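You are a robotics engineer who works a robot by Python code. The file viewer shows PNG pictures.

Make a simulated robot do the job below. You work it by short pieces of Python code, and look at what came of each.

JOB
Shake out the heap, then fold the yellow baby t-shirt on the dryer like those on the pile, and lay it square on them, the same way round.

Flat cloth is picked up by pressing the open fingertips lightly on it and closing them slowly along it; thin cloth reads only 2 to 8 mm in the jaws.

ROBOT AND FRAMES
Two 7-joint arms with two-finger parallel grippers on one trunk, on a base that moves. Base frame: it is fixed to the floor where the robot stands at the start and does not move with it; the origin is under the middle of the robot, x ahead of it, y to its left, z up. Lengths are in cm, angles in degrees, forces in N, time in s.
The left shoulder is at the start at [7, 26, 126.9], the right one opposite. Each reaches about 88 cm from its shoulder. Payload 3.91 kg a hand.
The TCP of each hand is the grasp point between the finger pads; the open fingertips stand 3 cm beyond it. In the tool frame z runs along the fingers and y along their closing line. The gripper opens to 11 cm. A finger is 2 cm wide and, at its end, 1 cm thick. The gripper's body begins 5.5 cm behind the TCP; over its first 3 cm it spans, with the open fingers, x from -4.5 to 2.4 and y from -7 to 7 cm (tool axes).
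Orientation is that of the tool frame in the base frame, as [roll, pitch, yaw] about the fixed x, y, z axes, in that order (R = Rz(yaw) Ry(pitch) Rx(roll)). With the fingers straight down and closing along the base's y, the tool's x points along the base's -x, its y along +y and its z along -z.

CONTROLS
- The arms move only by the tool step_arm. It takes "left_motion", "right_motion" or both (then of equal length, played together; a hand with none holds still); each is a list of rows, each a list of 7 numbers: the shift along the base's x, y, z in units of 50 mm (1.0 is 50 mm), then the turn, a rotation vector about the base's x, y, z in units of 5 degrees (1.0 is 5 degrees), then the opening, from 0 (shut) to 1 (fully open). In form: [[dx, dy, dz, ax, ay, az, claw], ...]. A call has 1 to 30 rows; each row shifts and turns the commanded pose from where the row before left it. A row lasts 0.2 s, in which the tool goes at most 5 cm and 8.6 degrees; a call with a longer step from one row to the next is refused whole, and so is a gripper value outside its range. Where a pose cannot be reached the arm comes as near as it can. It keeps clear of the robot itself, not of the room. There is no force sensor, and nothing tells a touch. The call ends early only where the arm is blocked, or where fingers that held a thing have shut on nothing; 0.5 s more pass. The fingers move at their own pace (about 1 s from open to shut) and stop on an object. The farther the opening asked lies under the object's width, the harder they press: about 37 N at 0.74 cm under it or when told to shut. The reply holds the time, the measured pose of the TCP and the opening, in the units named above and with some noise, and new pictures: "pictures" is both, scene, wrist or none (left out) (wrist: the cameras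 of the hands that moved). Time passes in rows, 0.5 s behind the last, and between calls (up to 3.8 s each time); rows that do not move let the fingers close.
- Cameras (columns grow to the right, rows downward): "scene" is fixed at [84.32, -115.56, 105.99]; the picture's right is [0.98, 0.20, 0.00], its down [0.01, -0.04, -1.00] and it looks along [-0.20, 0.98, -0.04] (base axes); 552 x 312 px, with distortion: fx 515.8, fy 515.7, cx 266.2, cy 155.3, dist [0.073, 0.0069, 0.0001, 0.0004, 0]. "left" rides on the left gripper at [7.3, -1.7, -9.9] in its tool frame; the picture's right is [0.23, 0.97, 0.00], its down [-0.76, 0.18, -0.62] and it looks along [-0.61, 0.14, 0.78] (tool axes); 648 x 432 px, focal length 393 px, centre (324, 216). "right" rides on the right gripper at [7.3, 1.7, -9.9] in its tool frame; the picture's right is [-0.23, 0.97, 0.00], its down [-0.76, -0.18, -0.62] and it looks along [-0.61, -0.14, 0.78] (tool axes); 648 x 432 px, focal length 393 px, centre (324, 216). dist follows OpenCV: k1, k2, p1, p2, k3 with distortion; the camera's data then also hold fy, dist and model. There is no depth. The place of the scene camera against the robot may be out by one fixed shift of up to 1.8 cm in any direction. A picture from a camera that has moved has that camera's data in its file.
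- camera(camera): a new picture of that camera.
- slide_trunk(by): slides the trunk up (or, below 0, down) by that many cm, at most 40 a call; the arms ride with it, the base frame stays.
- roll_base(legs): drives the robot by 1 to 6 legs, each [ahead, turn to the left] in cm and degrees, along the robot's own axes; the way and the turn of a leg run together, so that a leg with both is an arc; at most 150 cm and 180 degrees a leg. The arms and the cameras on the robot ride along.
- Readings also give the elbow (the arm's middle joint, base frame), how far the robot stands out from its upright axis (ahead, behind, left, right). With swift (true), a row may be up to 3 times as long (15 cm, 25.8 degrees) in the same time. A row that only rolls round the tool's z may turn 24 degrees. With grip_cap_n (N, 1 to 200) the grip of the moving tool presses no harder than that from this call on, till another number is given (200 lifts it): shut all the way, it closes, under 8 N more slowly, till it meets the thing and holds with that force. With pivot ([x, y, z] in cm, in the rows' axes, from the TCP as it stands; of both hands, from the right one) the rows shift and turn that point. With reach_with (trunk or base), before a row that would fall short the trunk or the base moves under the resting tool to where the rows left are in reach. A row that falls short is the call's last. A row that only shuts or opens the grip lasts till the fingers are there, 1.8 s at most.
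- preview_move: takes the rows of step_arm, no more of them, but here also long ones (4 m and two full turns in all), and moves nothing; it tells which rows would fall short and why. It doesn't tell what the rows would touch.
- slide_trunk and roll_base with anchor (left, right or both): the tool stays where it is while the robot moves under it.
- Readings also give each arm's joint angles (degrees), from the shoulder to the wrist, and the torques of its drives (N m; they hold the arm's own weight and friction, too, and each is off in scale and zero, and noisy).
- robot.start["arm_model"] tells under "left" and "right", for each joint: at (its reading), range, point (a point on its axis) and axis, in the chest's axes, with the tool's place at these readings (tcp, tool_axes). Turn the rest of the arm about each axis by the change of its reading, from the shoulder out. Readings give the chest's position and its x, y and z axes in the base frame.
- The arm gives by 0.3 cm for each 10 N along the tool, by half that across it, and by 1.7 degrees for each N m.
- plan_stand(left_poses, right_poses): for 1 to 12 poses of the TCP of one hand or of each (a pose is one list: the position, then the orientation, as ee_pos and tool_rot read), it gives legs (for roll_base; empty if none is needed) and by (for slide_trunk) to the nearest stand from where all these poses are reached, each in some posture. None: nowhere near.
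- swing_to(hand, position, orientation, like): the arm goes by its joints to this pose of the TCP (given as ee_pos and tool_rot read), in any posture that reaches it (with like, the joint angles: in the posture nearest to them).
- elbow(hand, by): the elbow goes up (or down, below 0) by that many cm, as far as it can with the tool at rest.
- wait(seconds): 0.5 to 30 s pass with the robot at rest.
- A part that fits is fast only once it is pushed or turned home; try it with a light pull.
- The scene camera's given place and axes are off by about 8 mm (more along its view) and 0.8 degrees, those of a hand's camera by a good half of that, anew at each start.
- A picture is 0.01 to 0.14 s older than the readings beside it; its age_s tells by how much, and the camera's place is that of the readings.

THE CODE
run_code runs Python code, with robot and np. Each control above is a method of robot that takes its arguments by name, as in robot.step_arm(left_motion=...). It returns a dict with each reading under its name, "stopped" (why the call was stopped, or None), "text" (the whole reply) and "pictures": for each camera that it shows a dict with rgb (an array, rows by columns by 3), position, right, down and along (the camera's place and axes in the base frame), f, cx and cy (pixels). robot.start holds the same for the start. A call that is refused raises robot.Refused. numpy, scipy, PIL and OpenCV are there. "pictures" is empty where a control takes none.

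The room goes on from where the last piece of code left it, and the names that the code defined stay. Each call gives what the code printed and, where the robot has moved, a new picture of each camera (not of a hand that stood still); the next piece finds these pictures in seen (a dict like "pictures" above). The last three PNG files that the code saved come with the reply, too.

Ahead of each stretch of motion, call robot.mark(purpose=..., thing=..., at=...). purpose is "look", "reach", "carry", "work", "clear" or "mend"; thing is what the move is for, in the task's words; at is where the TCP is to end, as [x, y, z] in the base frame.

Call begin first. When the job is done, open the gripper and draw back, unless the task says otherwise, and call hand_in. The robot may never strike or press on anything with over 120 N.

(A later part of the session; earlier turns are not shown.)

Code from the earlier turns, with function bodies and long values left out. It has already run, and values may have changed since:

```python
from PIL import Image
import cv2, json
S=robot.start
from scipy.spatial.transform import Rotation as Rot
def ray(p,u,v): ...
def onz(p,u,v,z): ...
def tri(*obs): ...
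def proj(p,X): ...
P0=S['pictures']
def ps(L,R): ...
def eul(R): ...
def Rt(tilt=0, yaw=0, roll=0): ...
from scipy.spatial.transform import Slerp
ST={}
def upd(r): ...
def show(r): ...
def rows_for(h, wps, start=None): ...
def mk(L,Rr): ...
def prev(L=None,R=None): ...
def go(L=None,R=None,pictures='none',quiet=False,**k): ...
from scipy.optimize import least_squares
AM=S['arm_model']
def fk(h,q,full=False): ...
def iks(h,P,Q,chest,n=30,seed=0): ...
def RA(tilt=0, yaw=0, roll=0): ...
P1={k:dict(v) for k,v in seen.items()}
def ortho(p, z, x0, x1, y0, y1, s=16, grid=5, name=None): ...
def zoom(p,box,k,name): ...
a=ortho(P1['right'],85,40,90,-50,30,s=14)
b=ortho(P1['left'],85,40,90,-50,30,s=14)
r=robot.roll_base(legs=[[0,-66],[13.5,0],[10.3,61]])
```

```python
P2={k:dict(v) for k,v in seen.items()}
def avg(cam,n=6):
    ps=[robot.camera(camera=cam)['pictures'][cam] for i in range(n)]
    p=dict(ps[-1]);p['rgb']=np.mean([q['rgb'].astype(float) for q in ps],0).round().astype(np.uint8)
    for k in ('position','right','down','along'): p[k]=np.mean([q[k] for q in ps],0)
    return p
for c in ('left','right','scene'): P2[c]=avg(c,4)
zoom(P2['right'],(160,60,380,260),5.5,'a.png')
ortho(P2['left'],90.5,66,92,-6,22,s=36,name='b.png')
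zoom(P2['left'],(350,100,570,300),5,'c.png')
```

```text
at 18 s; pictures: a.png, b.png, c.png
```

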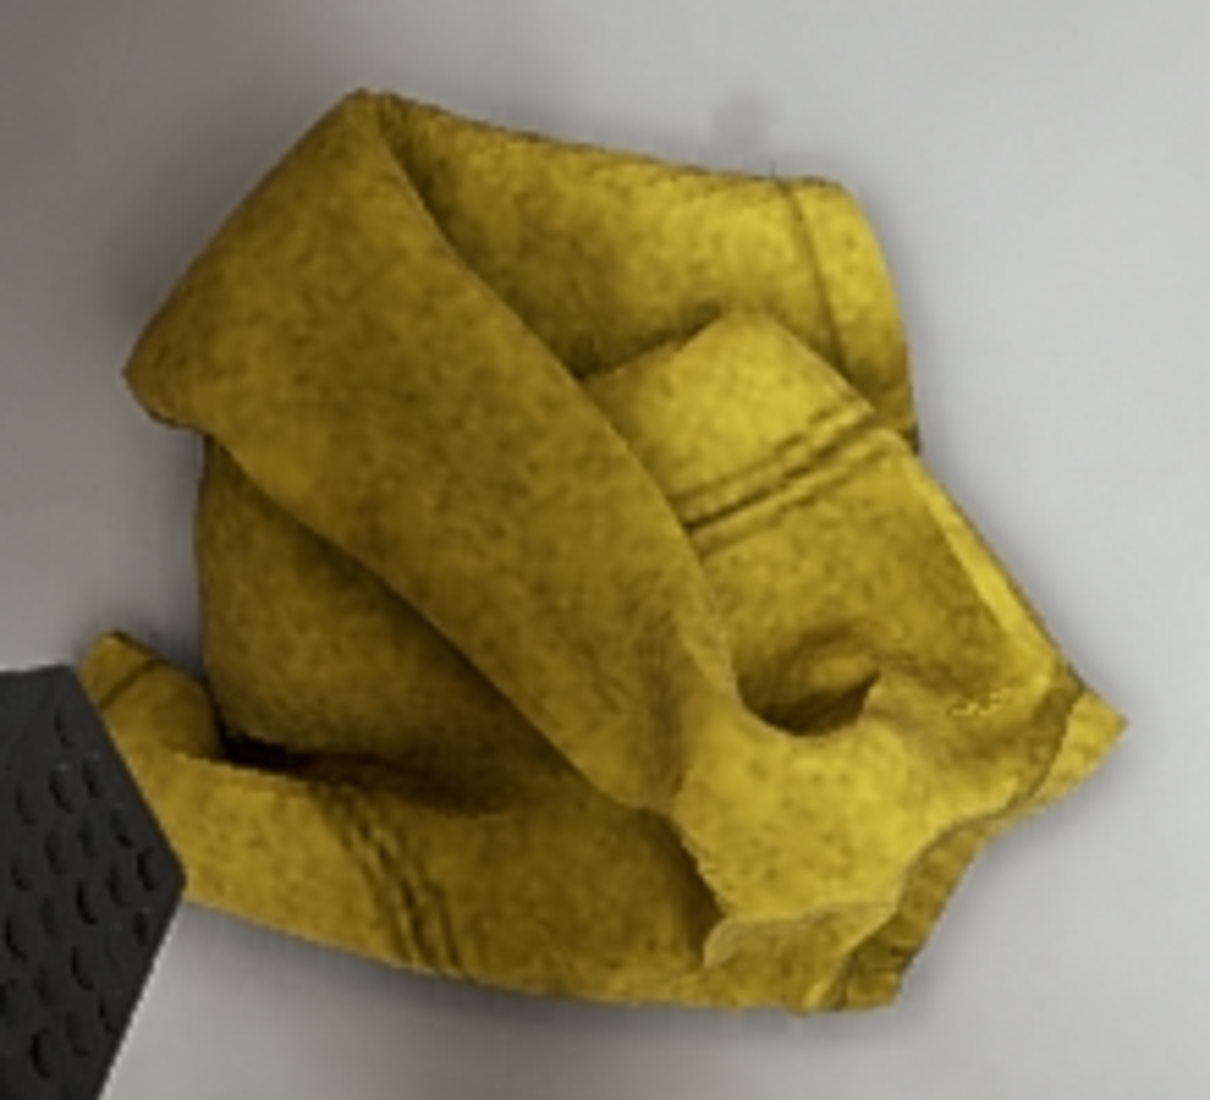

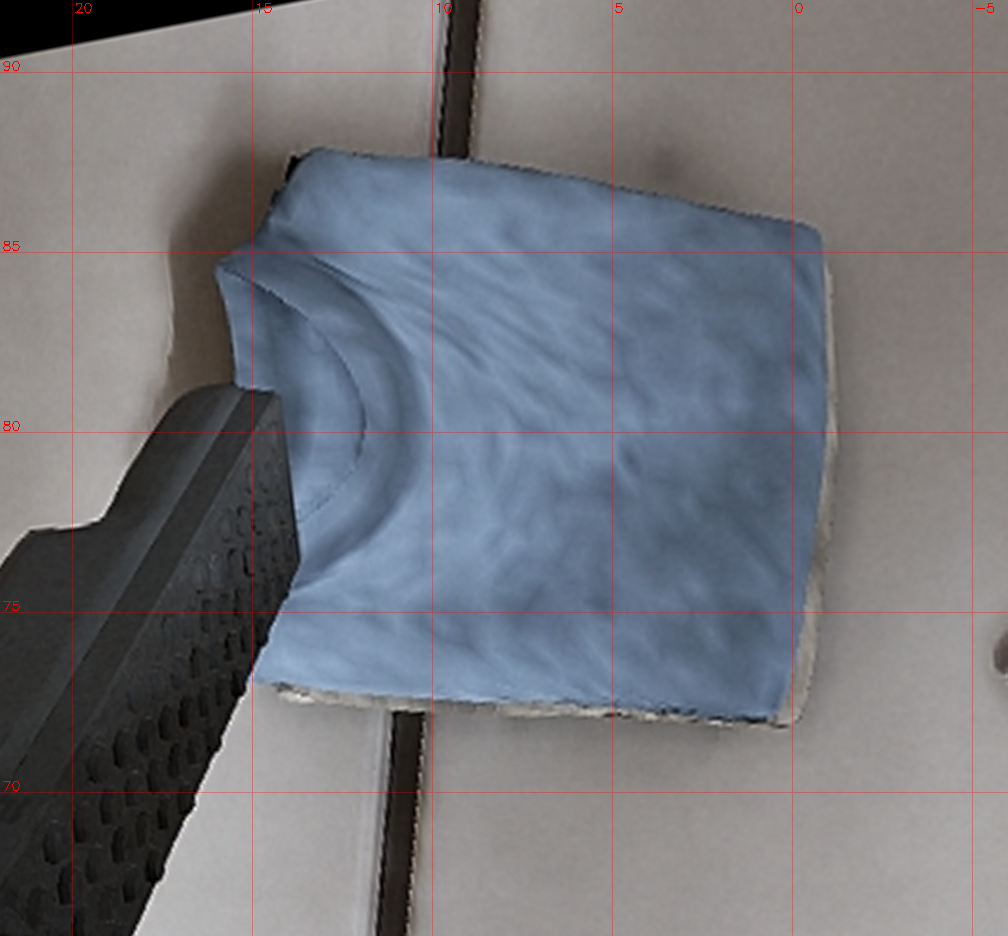

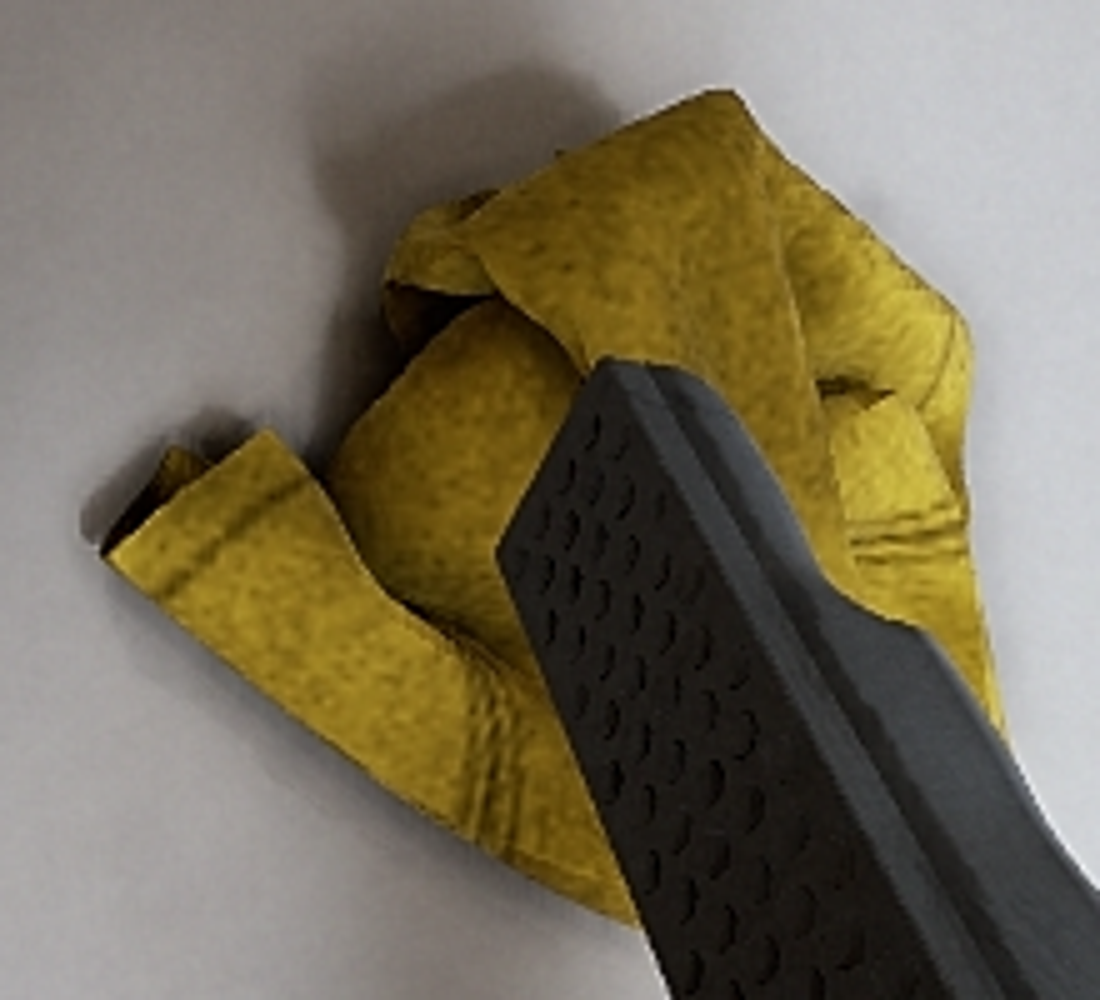

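```python
def zr(u,v): return (P2['right'],160+(u+.5)/5.5-.5,60+(v+.5)/5.5-.5)
def zl(u,v): return (P2['left'],350+(u+.5)/5-.5,100+(v+.5)/5-.5)
print('seam B outer',tri(zr(880,425),zl(968,530)))
print('B sleeve fold',tri(zr(750,312),zl(900,390)))
print('far tip',tri(zr(365,92),zl(728,92)))
print('hem corner',tri(zr(838,185),zl(968,320)))
print('seam A outer',tri(zr(440,975),zl(500,858),(P1['right'],414,79)))
print('seam A inner',tri(zr(350,800),zl(485,680),(P1['right'],408,41)))
print('collar A',tri(zr(893,1003),(P1['right'],504,87)))
print('collar B',tri(zr(1127,720),(P1['right'],555,36)))
print('sleeve A inner',tri(zr(112,633),zl(268,430),(P1['right'],354,14),(P1['left'],595,110)))
print('spot',tri((P1['right'],365,138),(P1['left'],568,219),(P2['right'],199,297)))
a=ortho(P2['right'],86.5,60,90,-36,-4,s=34,name='a.png')
zoom(P2['scene'],(240,195,380,275),9,'b.png')
zoom(P1['right'],(320,0,570,100),5.5,'c.png')
```

```text
seam B outer (array([ 76.06, -27.88,  87.19]), [0.12, 0.12])
B sleeve fold (array([ 79.11, -25.93,  87.31]), [0.19, 0.19])
far tip (array([ 84.77, -19.88,  89.62]), [0.13, 0.13])
hem corner (array([ 81.31, -28.22,  86.67]), [0.09, 0.09])
seam A outer (array([ 67.56, -16.35,  86.65]), [0.17, 0.44, 0.56])
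seam A inner (array([ 71.42, -15.84,  87.44]), [0.2, 0.17, 0.3])
collar A (array([ 64.88, -25.06,  85.06]), [0.12, 0.12])
collar B (array([ 69.14, -31.09,  85.22]), [0.15, 0.15])
sleeve A inner (array([ 76.59, -10.97,  86.57]), [0.01, 0.26, 0.34, 0.24])
spot (array([62.43, -9.68, 85.43]), [0.14, 0.16, 0.02])
at 18 s; pictures: a.png, b.png, c.png
```

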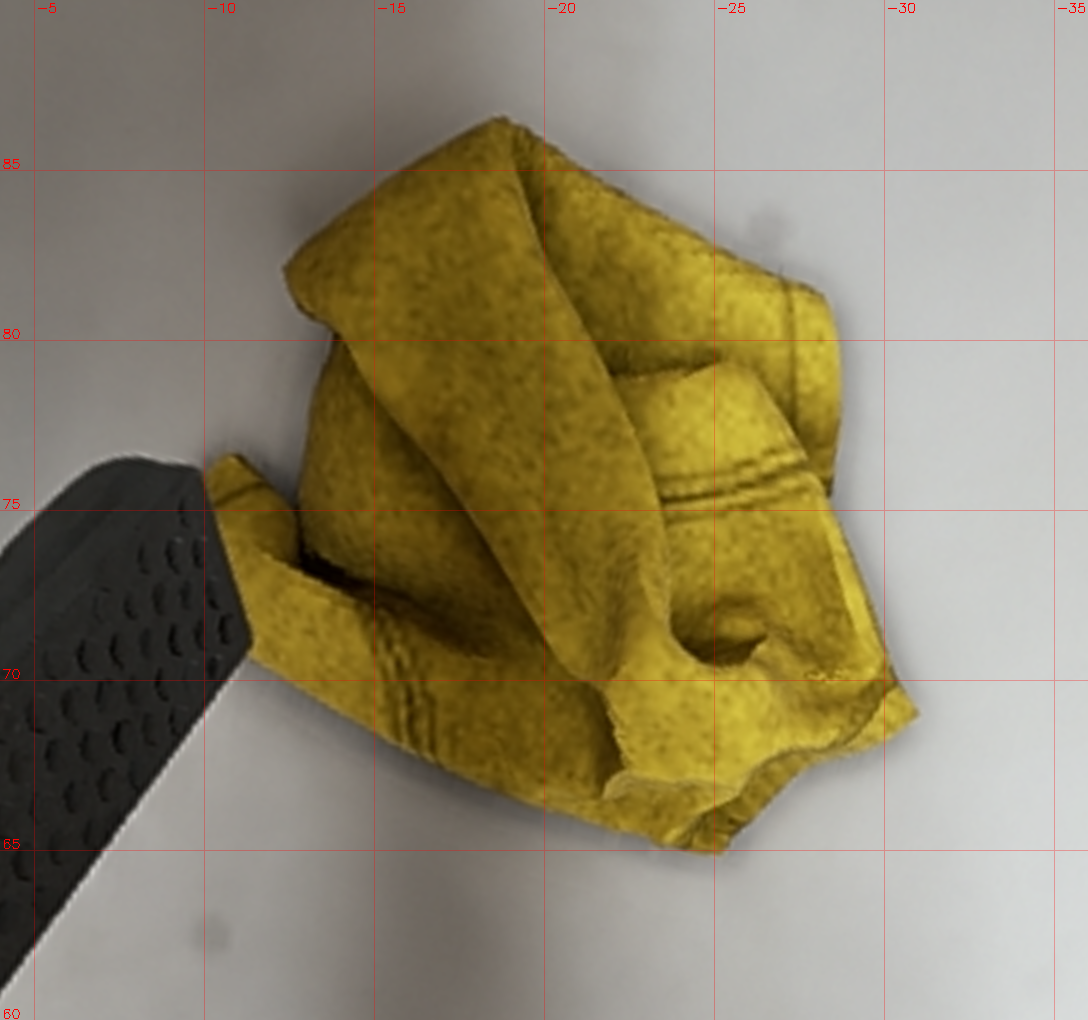

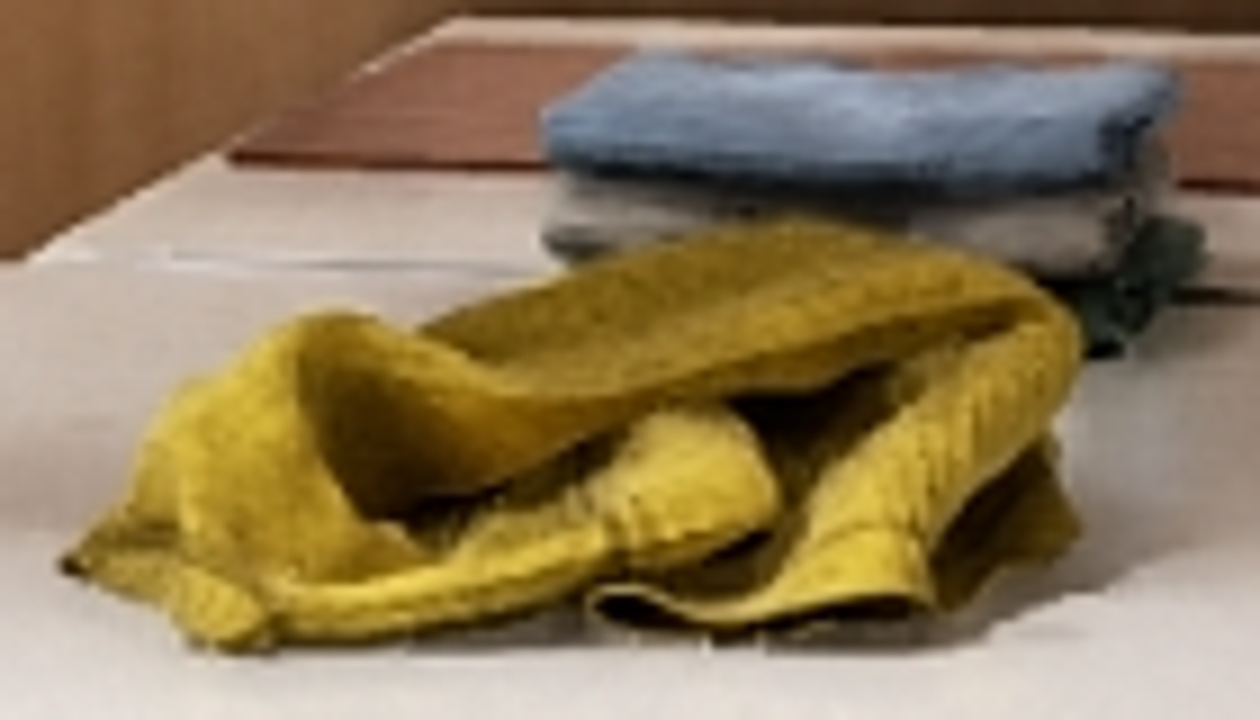

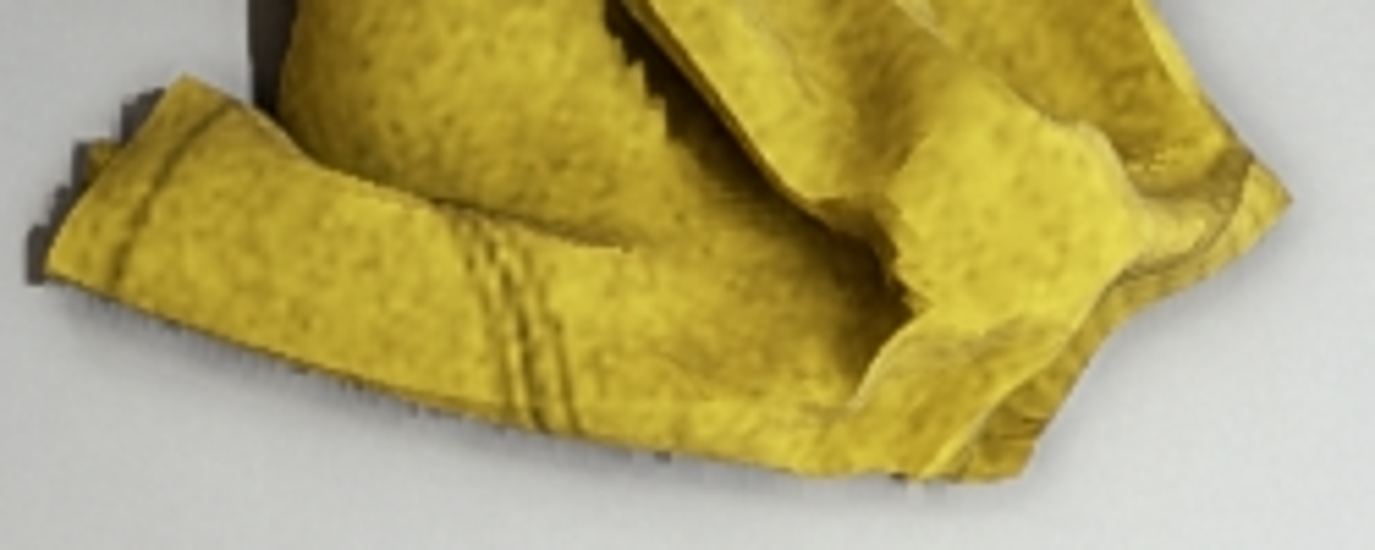

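```python
def ease(n):
    t=np.linspace(0,1,n+1)[1:]
    return 0.5*t+0.5*(3*t*t-2*t**3)
def seg(h,P,Q=None,G=None,n=8,frm=None):
    # eased straight segment as list of 1-row waypoints
    s=frm or ST[h];p,R,g=s['p'],s['R'],s['g']
    P=p if P is None else np.array(P,float);Q=R if Q is None else Q;G=g if G is None else G
    rv=Rot.from_matrix(Q@R.T).as_rotvec()
    return [(p+(P-p)*t,Rot.from_rotvec(rv*t).as_matrix()@R,g+(G-g)*t,1) for t in ease(n)]
def end(w): return dict(p=np.array(w[-1][0],float),R=w[-1][1],g=w[-1][2])
B=np.array([73.1,-28.2])
Rw=seg('right',(*B,95.5),RA(0,24),0.41,16)
Lw=seg('left',(67,-8,108),RA(45,-100),1,16)
prev(Lw,Rw+[((*B,88),None,None,3),((70,-34,93),RA(-5,-30),0,8),((64.5,-37,93),RA(-15,-80),0,8)])
```

```text
Traceback (most recent call last):
  File "code13", line 15, in <module>
    prev(Lw,Rw+[((*B,88),None,None,3),((70,-34,93),RA(-5,-30),0,8),((64.5,-37,93),RA(-15,-80),0,8)])
    ~~~~^^^^^^^^^^^^^^^^^^^^^^^^^^^^^^^^^^^^^^^^^^^^^^^^^^^^^^^^^^^^^^^^^^^^^^^^^^^^^^^^^^^^^^^^^^^^
  File "code5", line 35, in prev
    r=robot.preview_move(**mk(L,R)); print(r['text']); return r
Refused: the rows must be a list of 1 to 30 entries
at 18 s; pictures: none, as the robot has not moved
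```

```python
prev([((67,-8,108),RA(45,-100),1,4)],[((*B,95.5),RA(0,24),0.41,4),((*B,88),None,None,2),((70,-34,93),RA(-5,-30),0,4),((64.5,-37,93),RA(-15,-80),0,4),((66,-36,126),RA(-15,-95),0,6)])
CH=np.array(ST['last']['chest position']);HD=-4.6
def ikw(h,P,Q,q0=None):
    Z=Rot.from_euler('z',-HD,degrees=True).as_matrix();Pl=Z@(np.array(P,float)-CH);Ql=Z@Q
    rg=np.array(AM[h]['range']);mid=rg.mean(1);hw=(rg[:,1]-rg[:,0])/2
    q0=np.clip(np.array(q0 if q0 is not None else ST[h]['q']),rg[:,0]+1,rg[:,1]-1)
    def f(q):
        p,R=fk(h,q);return np.r_[p-Pl,Rot.from_matrix(R@Ql.T).as_rotvec()*20,0.15*((q-mid)/hw)**3]
    s=least_squares(f,q0,bounds=(rg[:,0],rg[:,1]))
    return s.x.round(0),round(float(np.linalg.norm(s.fun[:6])),2),(Z.T@fk(h,s.x,True)[2][3]+CH).round(0)
for P,Q in [((*B,88),RA(0,24)),((64.5,-37,93),RA(-15,-80)),((66,-36,126),RA(-15,-95)),((66,-36,126),RA(0,-95)),((80,-36,89),RA(-15,-95))]: print(ikw('right',P,Q))
for P,Q in [((67,-19,88),RA(15,-110)),((66,-16,126),RA(15,-95)),((80,-16,89),RA(15,-95))]: print(ikw('left',P,Q))
```

```text
every row is in reach
(array([  87.,   -3., -117.,   56.,  -65.,   12.,  -56.]), 0.0, array([ 56., -43., 123.]))
(array([  91.,   27., -110.,   95.,  -58.,    8.,   54.]), 0.0, array([ 52., -62., 127.]))
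(array([ 134.,   22., -117.,   93.,  -62.,   44.,   77.]), 0.0, array([ 45., -58., 151.]))
(array([ 139.,    9., -127.,   88.,  -65.,   49.,   74.]), 0.0, array([ 44., -50., 154.]))
(array([  84.,    4., -117.,   37.,  -57.,   29.,   43.]), 0.0, array([ 56., -47., 122.]))
(array([  85.,    9., -111.,   80.,  -55.,    7., -123.]), 0.0, array([ 60.,   7., 123.]))
(array([ 133.,   14., -112.,   92.,  -59.,   43.,  -93.]), 0.0, array([ 51.,  12., 151.]))
(array([  86.,    0., -120.,   43.,  -53.,   28., -127.]), 0.0, array([ 60.,   2., 123.]))
at 18 s; pictures: scene
```

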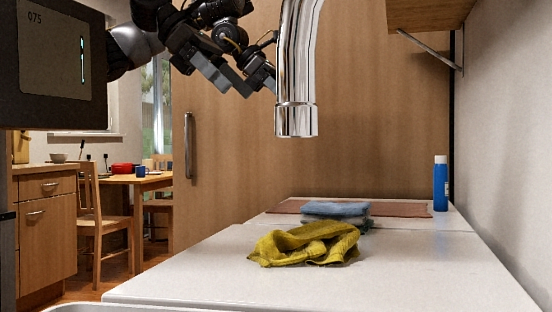

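```python
robot.mark(purpose='reach',thing='yellow baby t-shirt (shoulders)',at=[*B,95.5])
r=go(Lw,Rw)
print(r['right_joint torques'])
```

```text
t 22.1 stopped None
left [67.01, -7.96, 107.94] [-179.9, -45.2, -100.0] w 10.99 q [102.4, 43.0, -110.5, 104.3, -34.7, 28.2, -111.9] elb [53.8, 28.6, 132.3]
right [73.11, -28.12, 95.39] [179.8, 0.0, 24.2] w 4.51 q [100.7, -3.9, -129.0, 67.9, -56.0, 24.0, -43.5] elb [56.0, -42.5, 132.1]
base [13.64, -17.77, -4.6] chest [13.66, -17.85, 126.99]
[23.35, 2.64, 5.09, -3.02, 0.12, -0.03, -0.07]
at 22 s; pictures: scene, right, left
```

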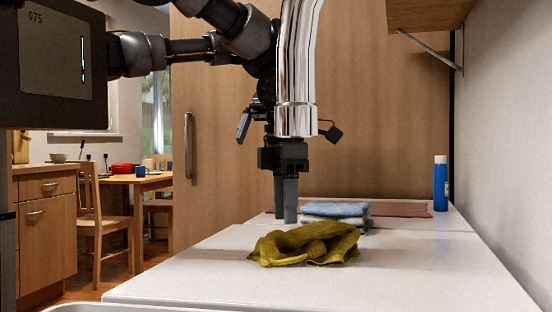

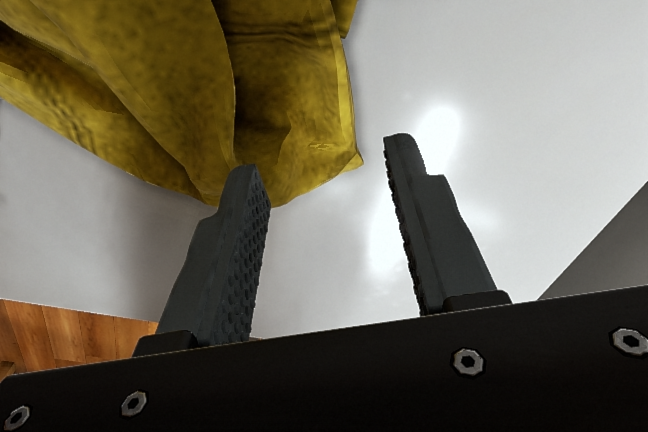

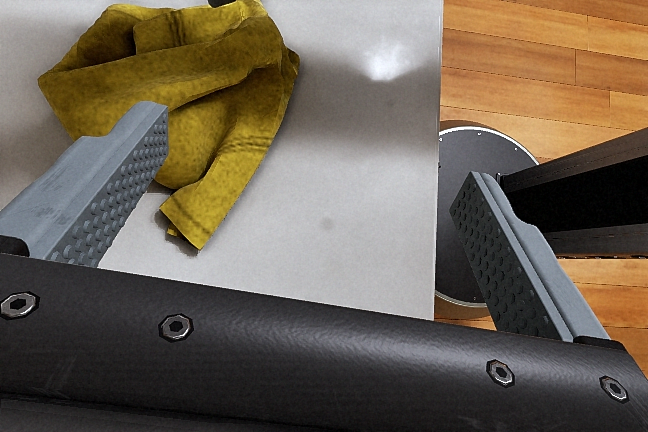

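```python
P3={k:dict(v) for k,v in seen.items()}
def tips(P,Q,w,dz=3):
    out=[]
    for s in (1,-1):
        out.append([np.array(P)+Q@np.array([a,s*(w/2+b),dz]) for a,b in ((-1,0),(1,0),(1,1),(-1,1))])
    return out
def overlay(p,polys,name,k=2,box=None):
    im=cv2.resize(p['rgb'],None,fx=k,fy=k,interpolation=cv2.INTER_CUBIC)
    im=(255*(im/255.)**0.75).astype(np.uint8)
    for po in polys:
        uv=(proj(p,po)+.5)*k-.5;cv2.polylines(im,[uv.round().astype(np.int32)],True,(255,0,0),1)
    if box: im=im[box[1]*k:box[3]*k,box[0]*k:box[2]*k]
    Image.fromarray(im).save(name)
overlay(P3['right'],tips((*B,89),RA(0,24),4.5)+tips(ST['right']['p'],ST['right']['R'],4.5),'a.png',4,(170,0,470,260))
print('spot',tri((P1['right'],365,138),(P1['left'],568,219),(P2['right'],199,297),(P3['left'],327,223)))
print('collar B',tri(zr(1127,720),(P1['right'],555,36),(P3['right'],363,163)))
print('seam B',tri(zr(880,425),zl(968,530),(P3['right'],337,22)))
```

```text
spot (array([62.6 , -9.63, 85.23]), [0.24, 0.22, 0.19, 0.44])
collar B (array([ 69.15, -31.18,  85.2 ]), [0.2, 0.13, 0.16])
seam B (array([ 76.33, -28.05,  86.74]), [0.32, 0.2, 0.3])
at 22 s; pictures: a.png
```

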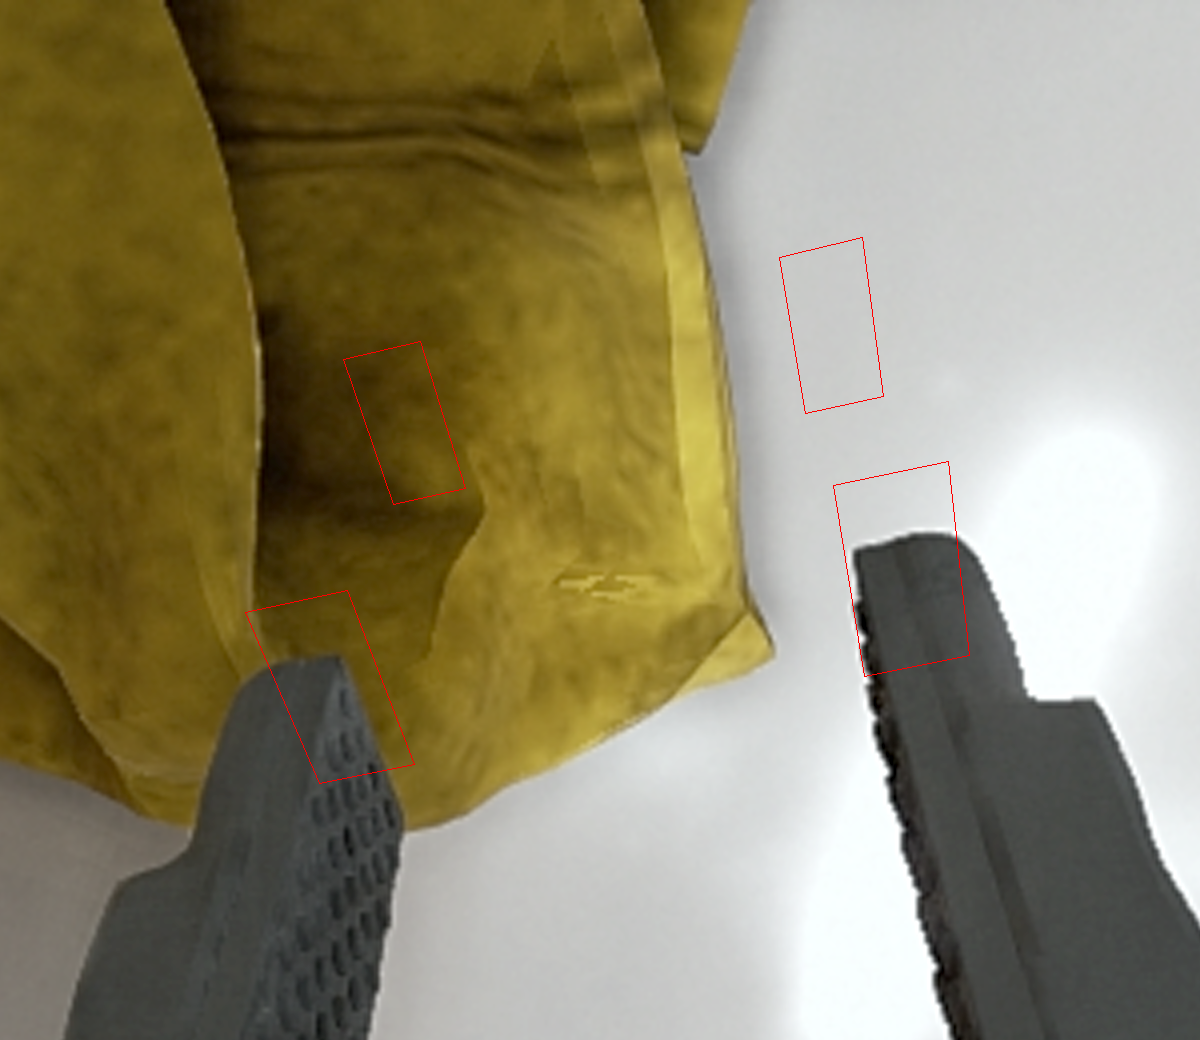

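```python
def toolpt(p,P,Q,u,v,y):
    o,d=ray(p,u,v);o=Q.T@(o-P);d=Q.T@d
    return (o+d*(y-o[1])/d[1]).round(2)
def pose(r,h): return np.array(r[h+'_ee_pos']),Rot.from_euler('xyz',r[h+'_tool_rot'],degrees=True).as_matrix()
P,Q=pose(S,'right')
print([toolpt(P0['right'],P,Q,*a) for a in [(480,117.5,5.5),(478.5,165,5.5),(172,181.5,-5.5),(193.5,219,-5.5)]])
print(proj(P0['right'],[P+Q@np.array(a) for a in [(1,5.5,3),(-1,5.5,3),(1,-5.5,3),(-1,-5.5,3)]]).round(1))
P,Q=pose(S,'left')
print([toolpt(P0['left'],P,Q,*a) for a in [(167.5,106,-5.5),(168,153,-5.5),(471,172,5.5),(449.5,209,5.5)]])
print(proj(P0['left'],[P+Q@np.array(a) for a in [(1,-5.5,3),(-1,-5.5,3),(1,5.5,3),(-1,5.5,3)]]).round(1))
P,Q=ST['right']['p'],ST['right']['R']
print([toolpt(P3['right'],P,Q,*a) for a in [(255.5,164,-2.25),(271,206,-2.25)]])
a=zoom(P3['right'],(200,110,480,340),4,'a.png');b=zoom(P3['scene'],(250,150,340,260),8,'b.png')
print(proj(P3['scene'],[P+Q@np.array(a) for a in [(1,2.25,3),(-1,2.25,3),(1,-2.25,3),(-1,-2.25,3)]]).round(1))
```

```text
[array([0.58, 5.5 , 2.69]), array([-1.4 ,  5.5 ,  2.78]), array([ 0.96, -5.5 ,  1.96]), array([-0.84, -5.5 ,  1.97])]
[[477.3 102.4]
 [476.8 152.8]
 [179.8 165.4]
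 [201.7 206.2]]
[array([ 1.25, -5.5 ,  2.13]), array([-0.49, -5.5 ,  2.1 ]), array([0.83, 5.5 , 2.8 ]), array([-1.06,  5.5 ,  2.88])]
[[175.5 102.4]
 [175.7 152.6]
 [471.5 165.4]
 [449.4 206.1]]
[array([ 0.77, -2.25,  2.19]), array([-1.05, -2.25,  2.06])]
[[311.7 215.6]
 [300.2 216. ]
 [303.8 211.7]
 [292.8 212.1]]
at 22 s; pictures: a.png, b.png
```

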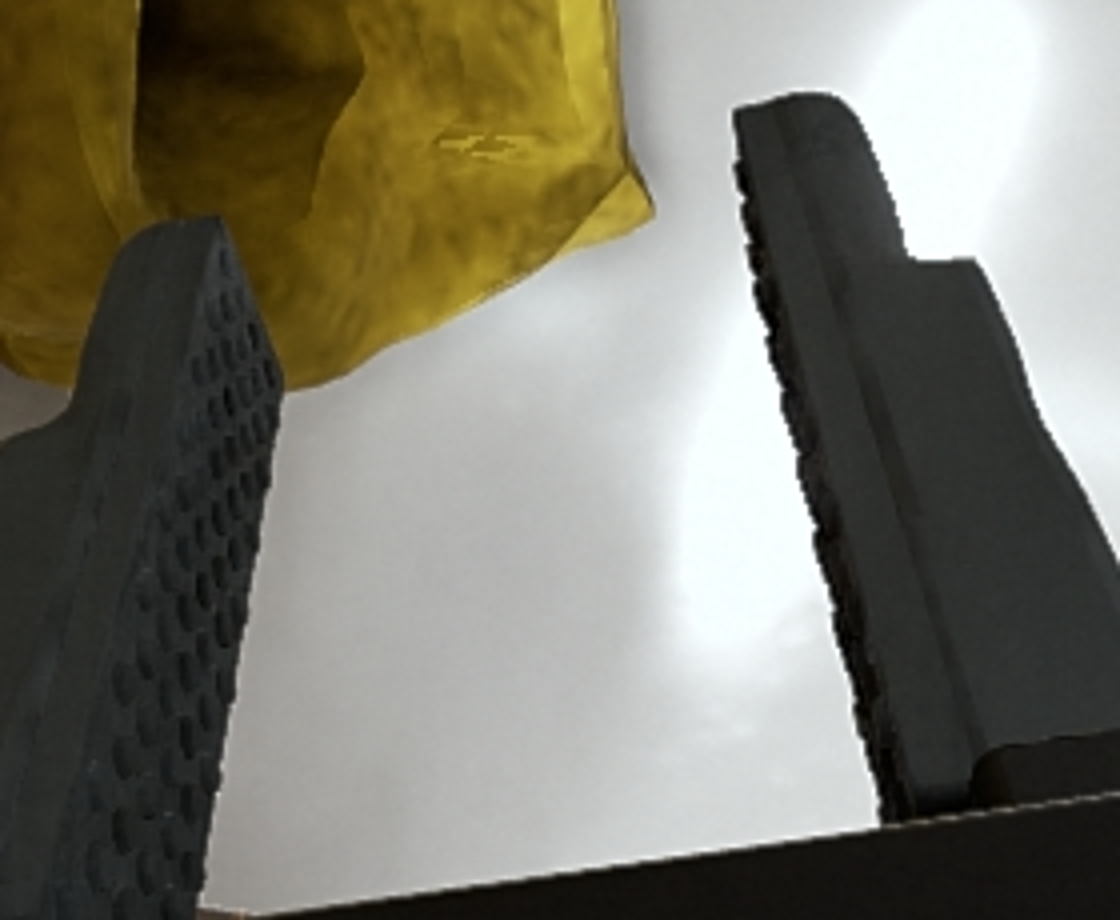

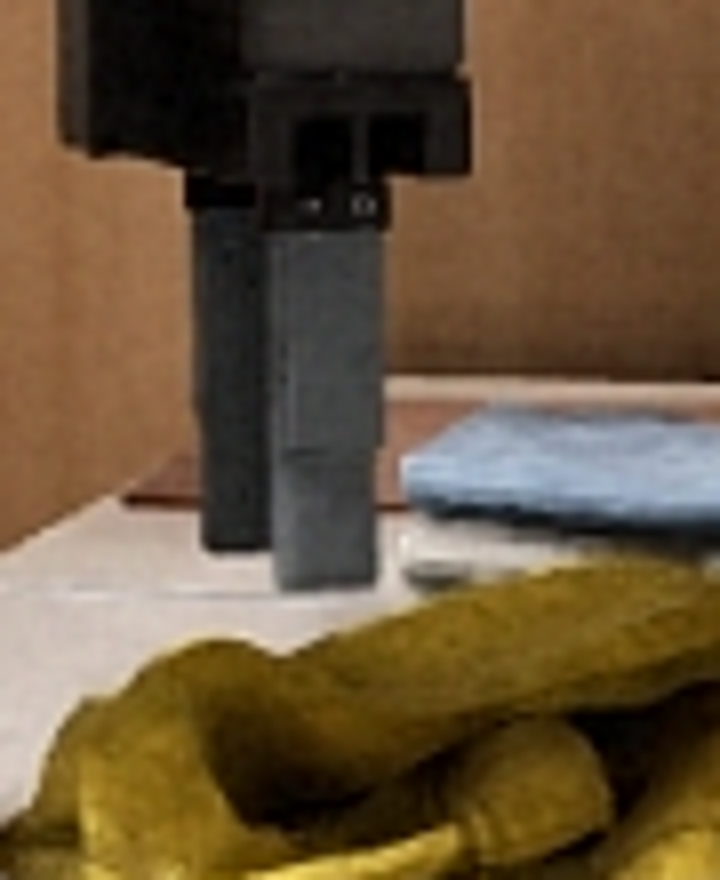

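```python
B=np.array([73.4,-28.3])
robot.mark(purpose='reach',thing='yellow baby t-shirt (right shoulder)',at=[*B,88])
r=go(R=seg('right',(*B,88.5),RA(0,24),None,6),quiet=True)
print(r['right_ee_pos'],r['right_joint torques'])
def nudge(h,d,n=1):
    r=robot.step_arm(**{h+'_motion':[[d[0]/5/n,d[1]/5/n,d[2]/5/n,0,0,0,ST[h]['g']]]*n},pictures='none');upd(r)
    print(r[h+'_ee_pos'],r[h+'_tool_rot'],r[h+'_joint torques'],r['stopped']);return r
r=nudge('right',(0,0,-0.5))
```

```text
[73.36, -28.37, 88.56] [22.93, 1.4, 5.15, -2.5, 0.18, 0.0, -0.06]
[73.4, -28.37, 88.2] [-179.6, -0.1, 24.1] [21.49, 0.9, 4.23, -2.74, 0.26, -0.01, -0.13] None
at 25 s; pictures: scene, right
```

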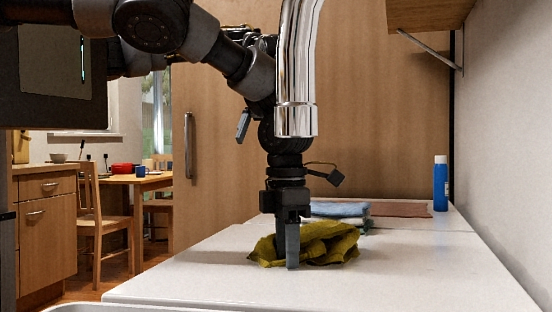

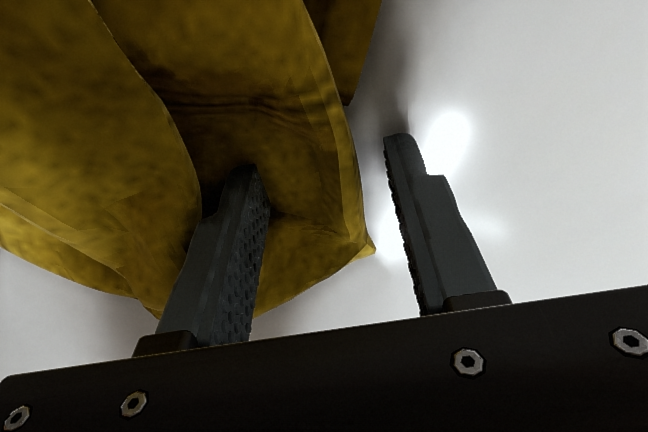

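```python
def close(hs,n=8,to=0.0,extra=2,dz=0):
    kw={}
    for h in hs:
        g=ST[h]['g'];kw[h+'_motion']=[[0,0,(dz/5 if i==0 else 0),0,0,0,float(g+(to-g)*(i+1)/n)] for i in range(n)]+[[0,0,0,0,0,0,to]]*extra
    r=robot.step_arm(**kw,pictures='none');upd(r)
    for h in hs: ST[h]['g']=to;print(h,r[h+'_ee_pos'],r[h+'_width'],r[h+'_joint torques'])
    print(r['stopped']);return r
zoom(seen['scene'],(240,200,380,280),8,'a.png')
robot.mark(purpose='work',thing='yellow baby t-shirt (right shoulder)',at=[*B,88])
r=close(['right'],n=8,dz=-0.15)
```

```text
right [73.38, -28.25, 88.19] 0.27 [19.71, 1.6, 3.36, -1.94, -0.21, 0.02, -0.14]
None
at 28 s; pictures: scene, right, a.png
```

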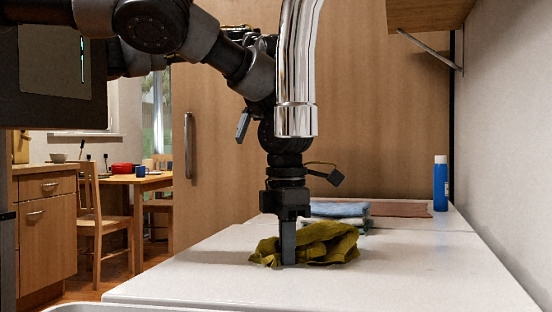

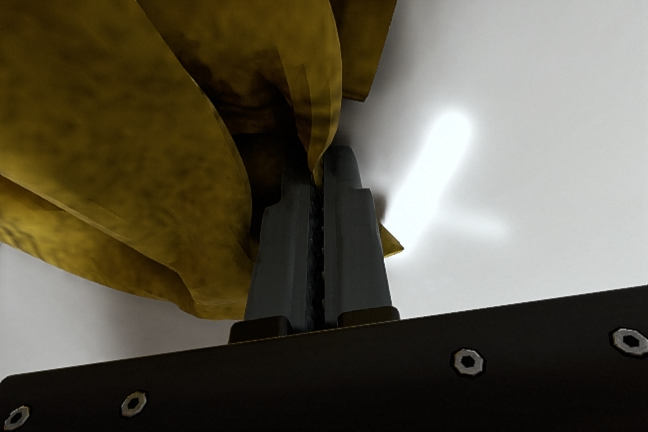

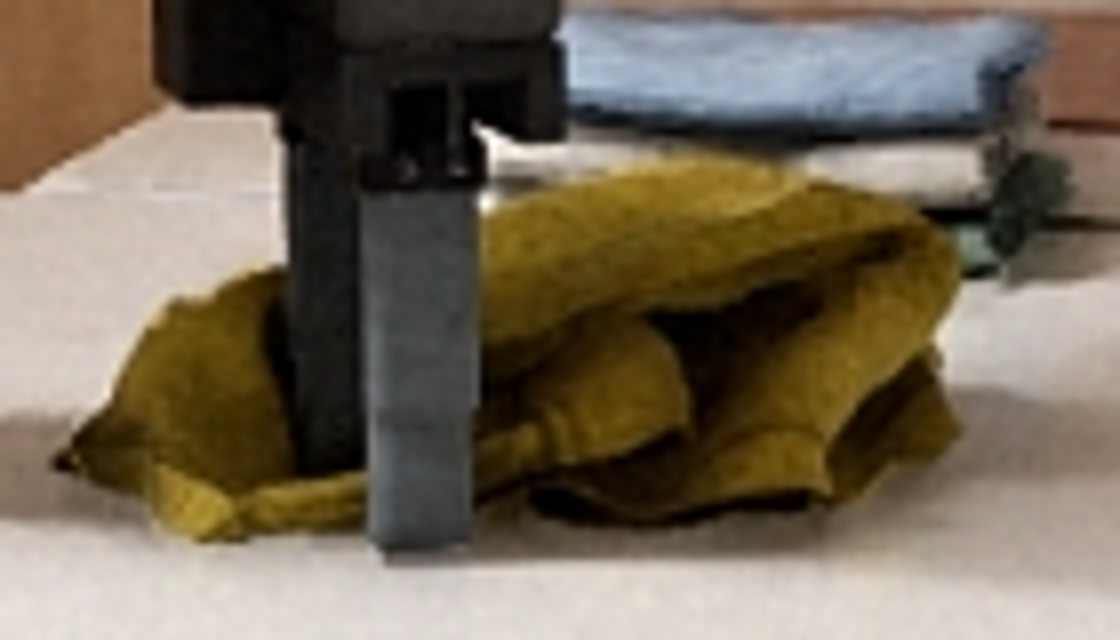

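```python
def spline(h,pts,n,G=None):
    # smooth path through (pos,R[,g]) key points, n rows, eased
    from scipy.interpolate import PchipInterpolator
    s=ST[h];Ps=[s['p']]+[np.array(p[0],float) for p in pts];Rs=[s['R']];Gs=[s['g']]
    for p in pts:
        Rs.append(Rs[-1] if p[1] is None else p[1]);Gs.append(p[2] if len(p)>2 and p[2] is not None else Gs[-1])
    d=[0]
    for i in range(1,len(Ps)):
        d.append(d[-1]+max(np.linalg.norm(Ps[i]-Ps[i-1])/5,np.degrees(Rot.from_matrix(Rs[i]@Rs[i-1].T).magnitude())/8.6/1.5,0.2))
    d=np.array(d)/d[-1];f=PchipInterpolator(d,np.array(Ps));sl=Slerp(d,Rot.from_matrix(np.array(Rs)))
    return [(f(t),sl(min(t,1)).as_matrix(),float(np.interp(t,d,Gs)),1) for t in ease(n)]
robot.mark(purpose='work',thing='yellow baby t-shirt (open out the shoulders)',at=[65,-37,92.5])
Rw=spline('right',[((72.8,-30,92.5),RA(0,15)),((69.5,-35,93.5),RA(-4,-35)),((65,-37,92.5),RA(-10,-80))],20)
r=go(R=Rw)
```

```text
t 32.5 stopped None
left [66.98, -8.02, 108.0] [-179.8, -45.2, -99.9] w 10.99 q [102.5, 43.0, -110.4, 104.5, -34.8, 28.1, -111.7] elb [53.8, 28.7, 132.3]
right [65.04, -37.07, 92.24] [179.8, 10.1, -80.0] w 0.27 q [86.2, 24.7, -101.3, 92.1, -69.3, 2.4, 52.4] elb [52.8, -60.3, 124.0]
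base [13.64, -17.77, -4.6] chest [13.64, -17.93, 126.95]
at 33 s; pictures: scene, right
```

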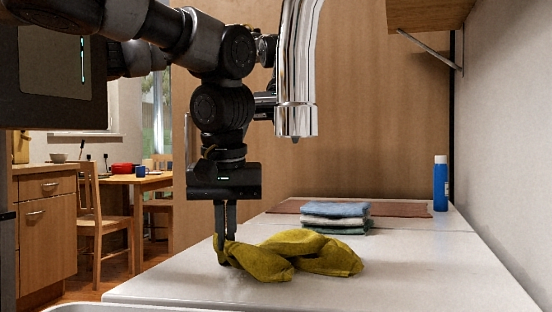

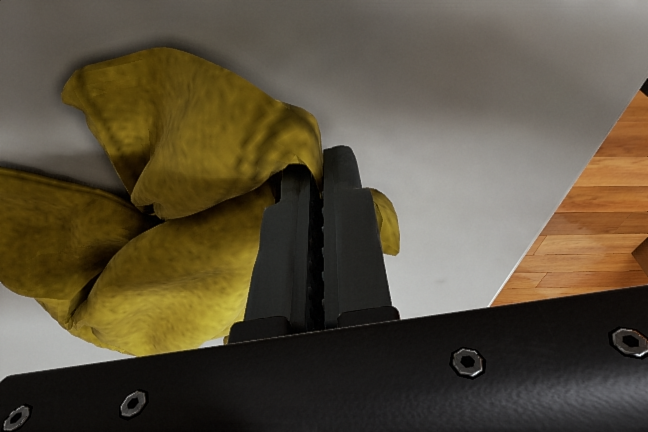

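```python
P4={c:avg(c,3) for c in ('left','right','scene')}
overlay(P4['left'],[],'a.png',3,(0,0,420,300))
ortho(P4['left'],86.3,56,88,-34,-2,s=30,name='b.png')
zoom(P4['scene'],(200,190,380,290),7,'c.png')
```

```text
at 33 s; pictures: a.png, b.png, c.png
```

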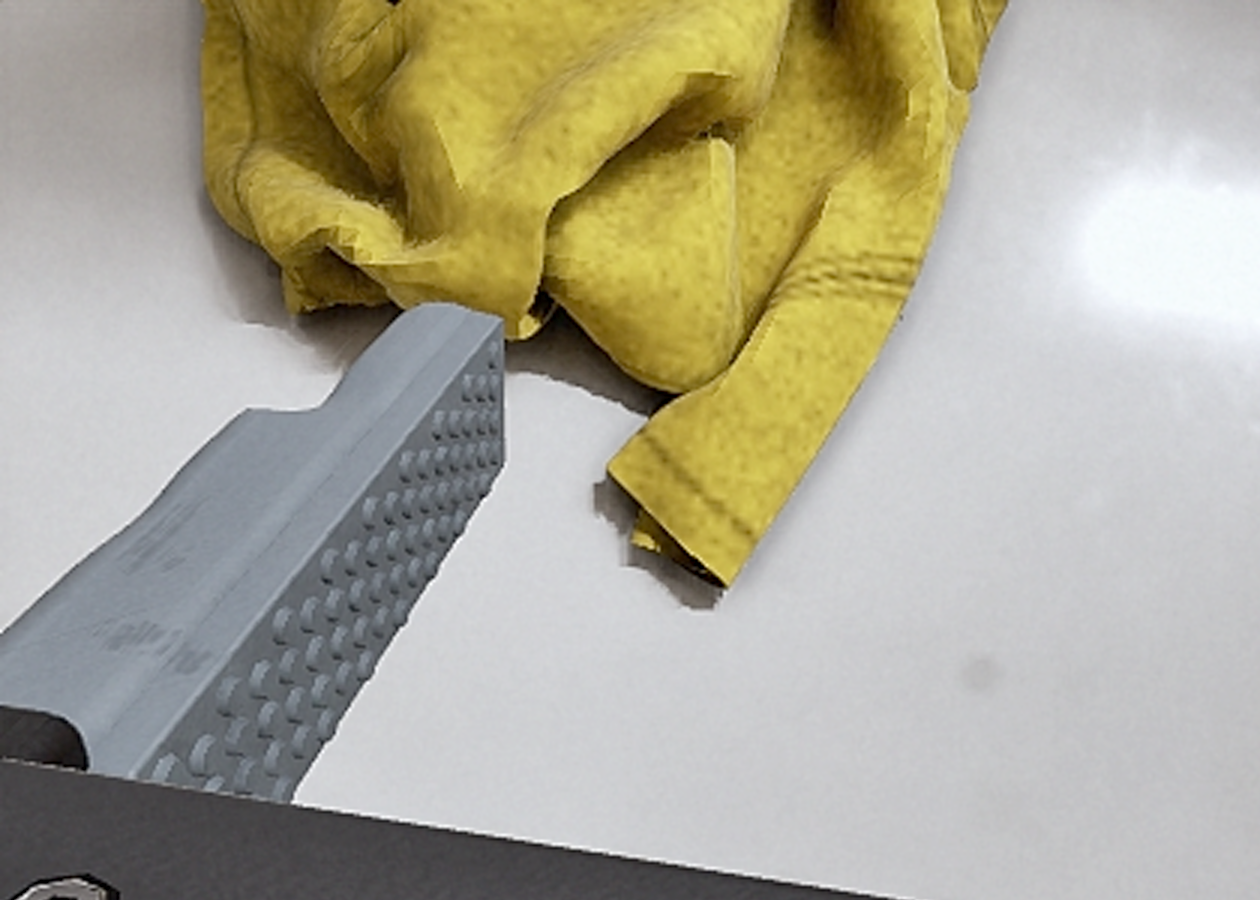

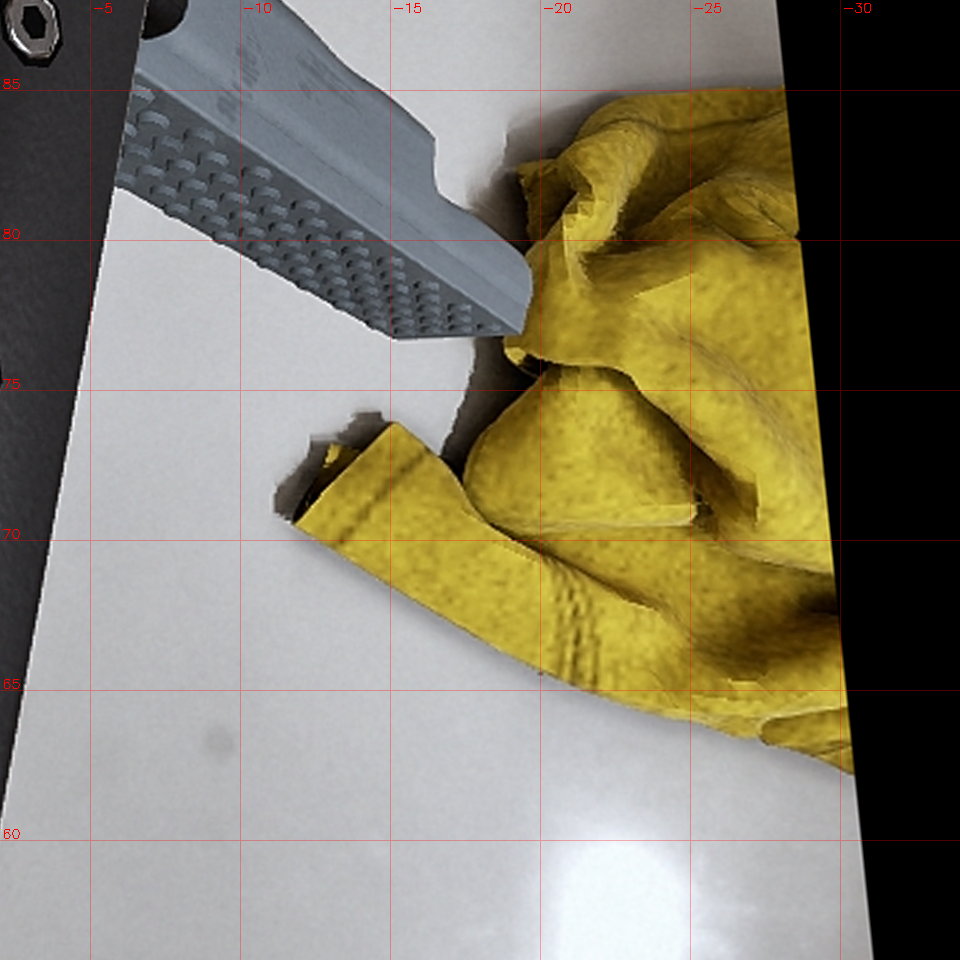

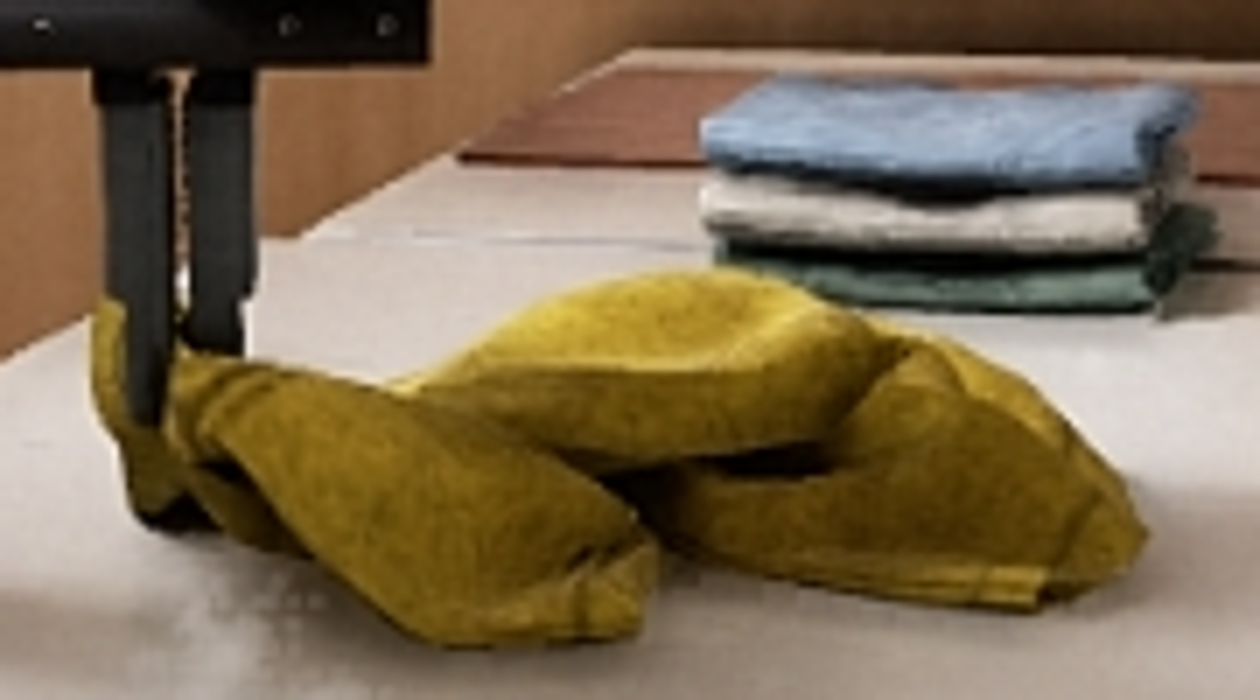

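```python
A=np.array([65.1,-23.2]);QA=RA(22,-110)
Lw=seg('left',(A[0],A[1]+0.5,93),QA,0.41,9)
prev(Lw+[((*A,88.2),None,None,2)])
robot.mark(purpose='reach',thing='yellow baby t-shirt (left shoulder)',at=[*A,88.2])
r=go(L=Lw,pictures='wrist')
P5=r['pictures']
overlay(P5['left'],tips((*A,88.8),QA,4.5,2.5),'a.png',2)
```

```text
every row is in reach
t 34.9 stopped None
left [65.13, -22.63, 92.98] [179.6, -22.0, -110.1] w 4.51 q [94.1, 7.6, -118.6, 87.1, -41.9, 14.8, -112.0] elb [60.7, 6.7, 128.3]
right [65.02, -37.07, 92.27] [179.8, 10.1, -79.8] w 0.27 q [86.1, 24.7, -101.4, 92.0, -69.2, 2.3, 52.1] elb [52.8, -60.3, 124.0]
base [13.64, -17.77, -4.6] chest [13.64, -17.87, 127.09]
at 35 s; pictures: scene, left, a.png
```

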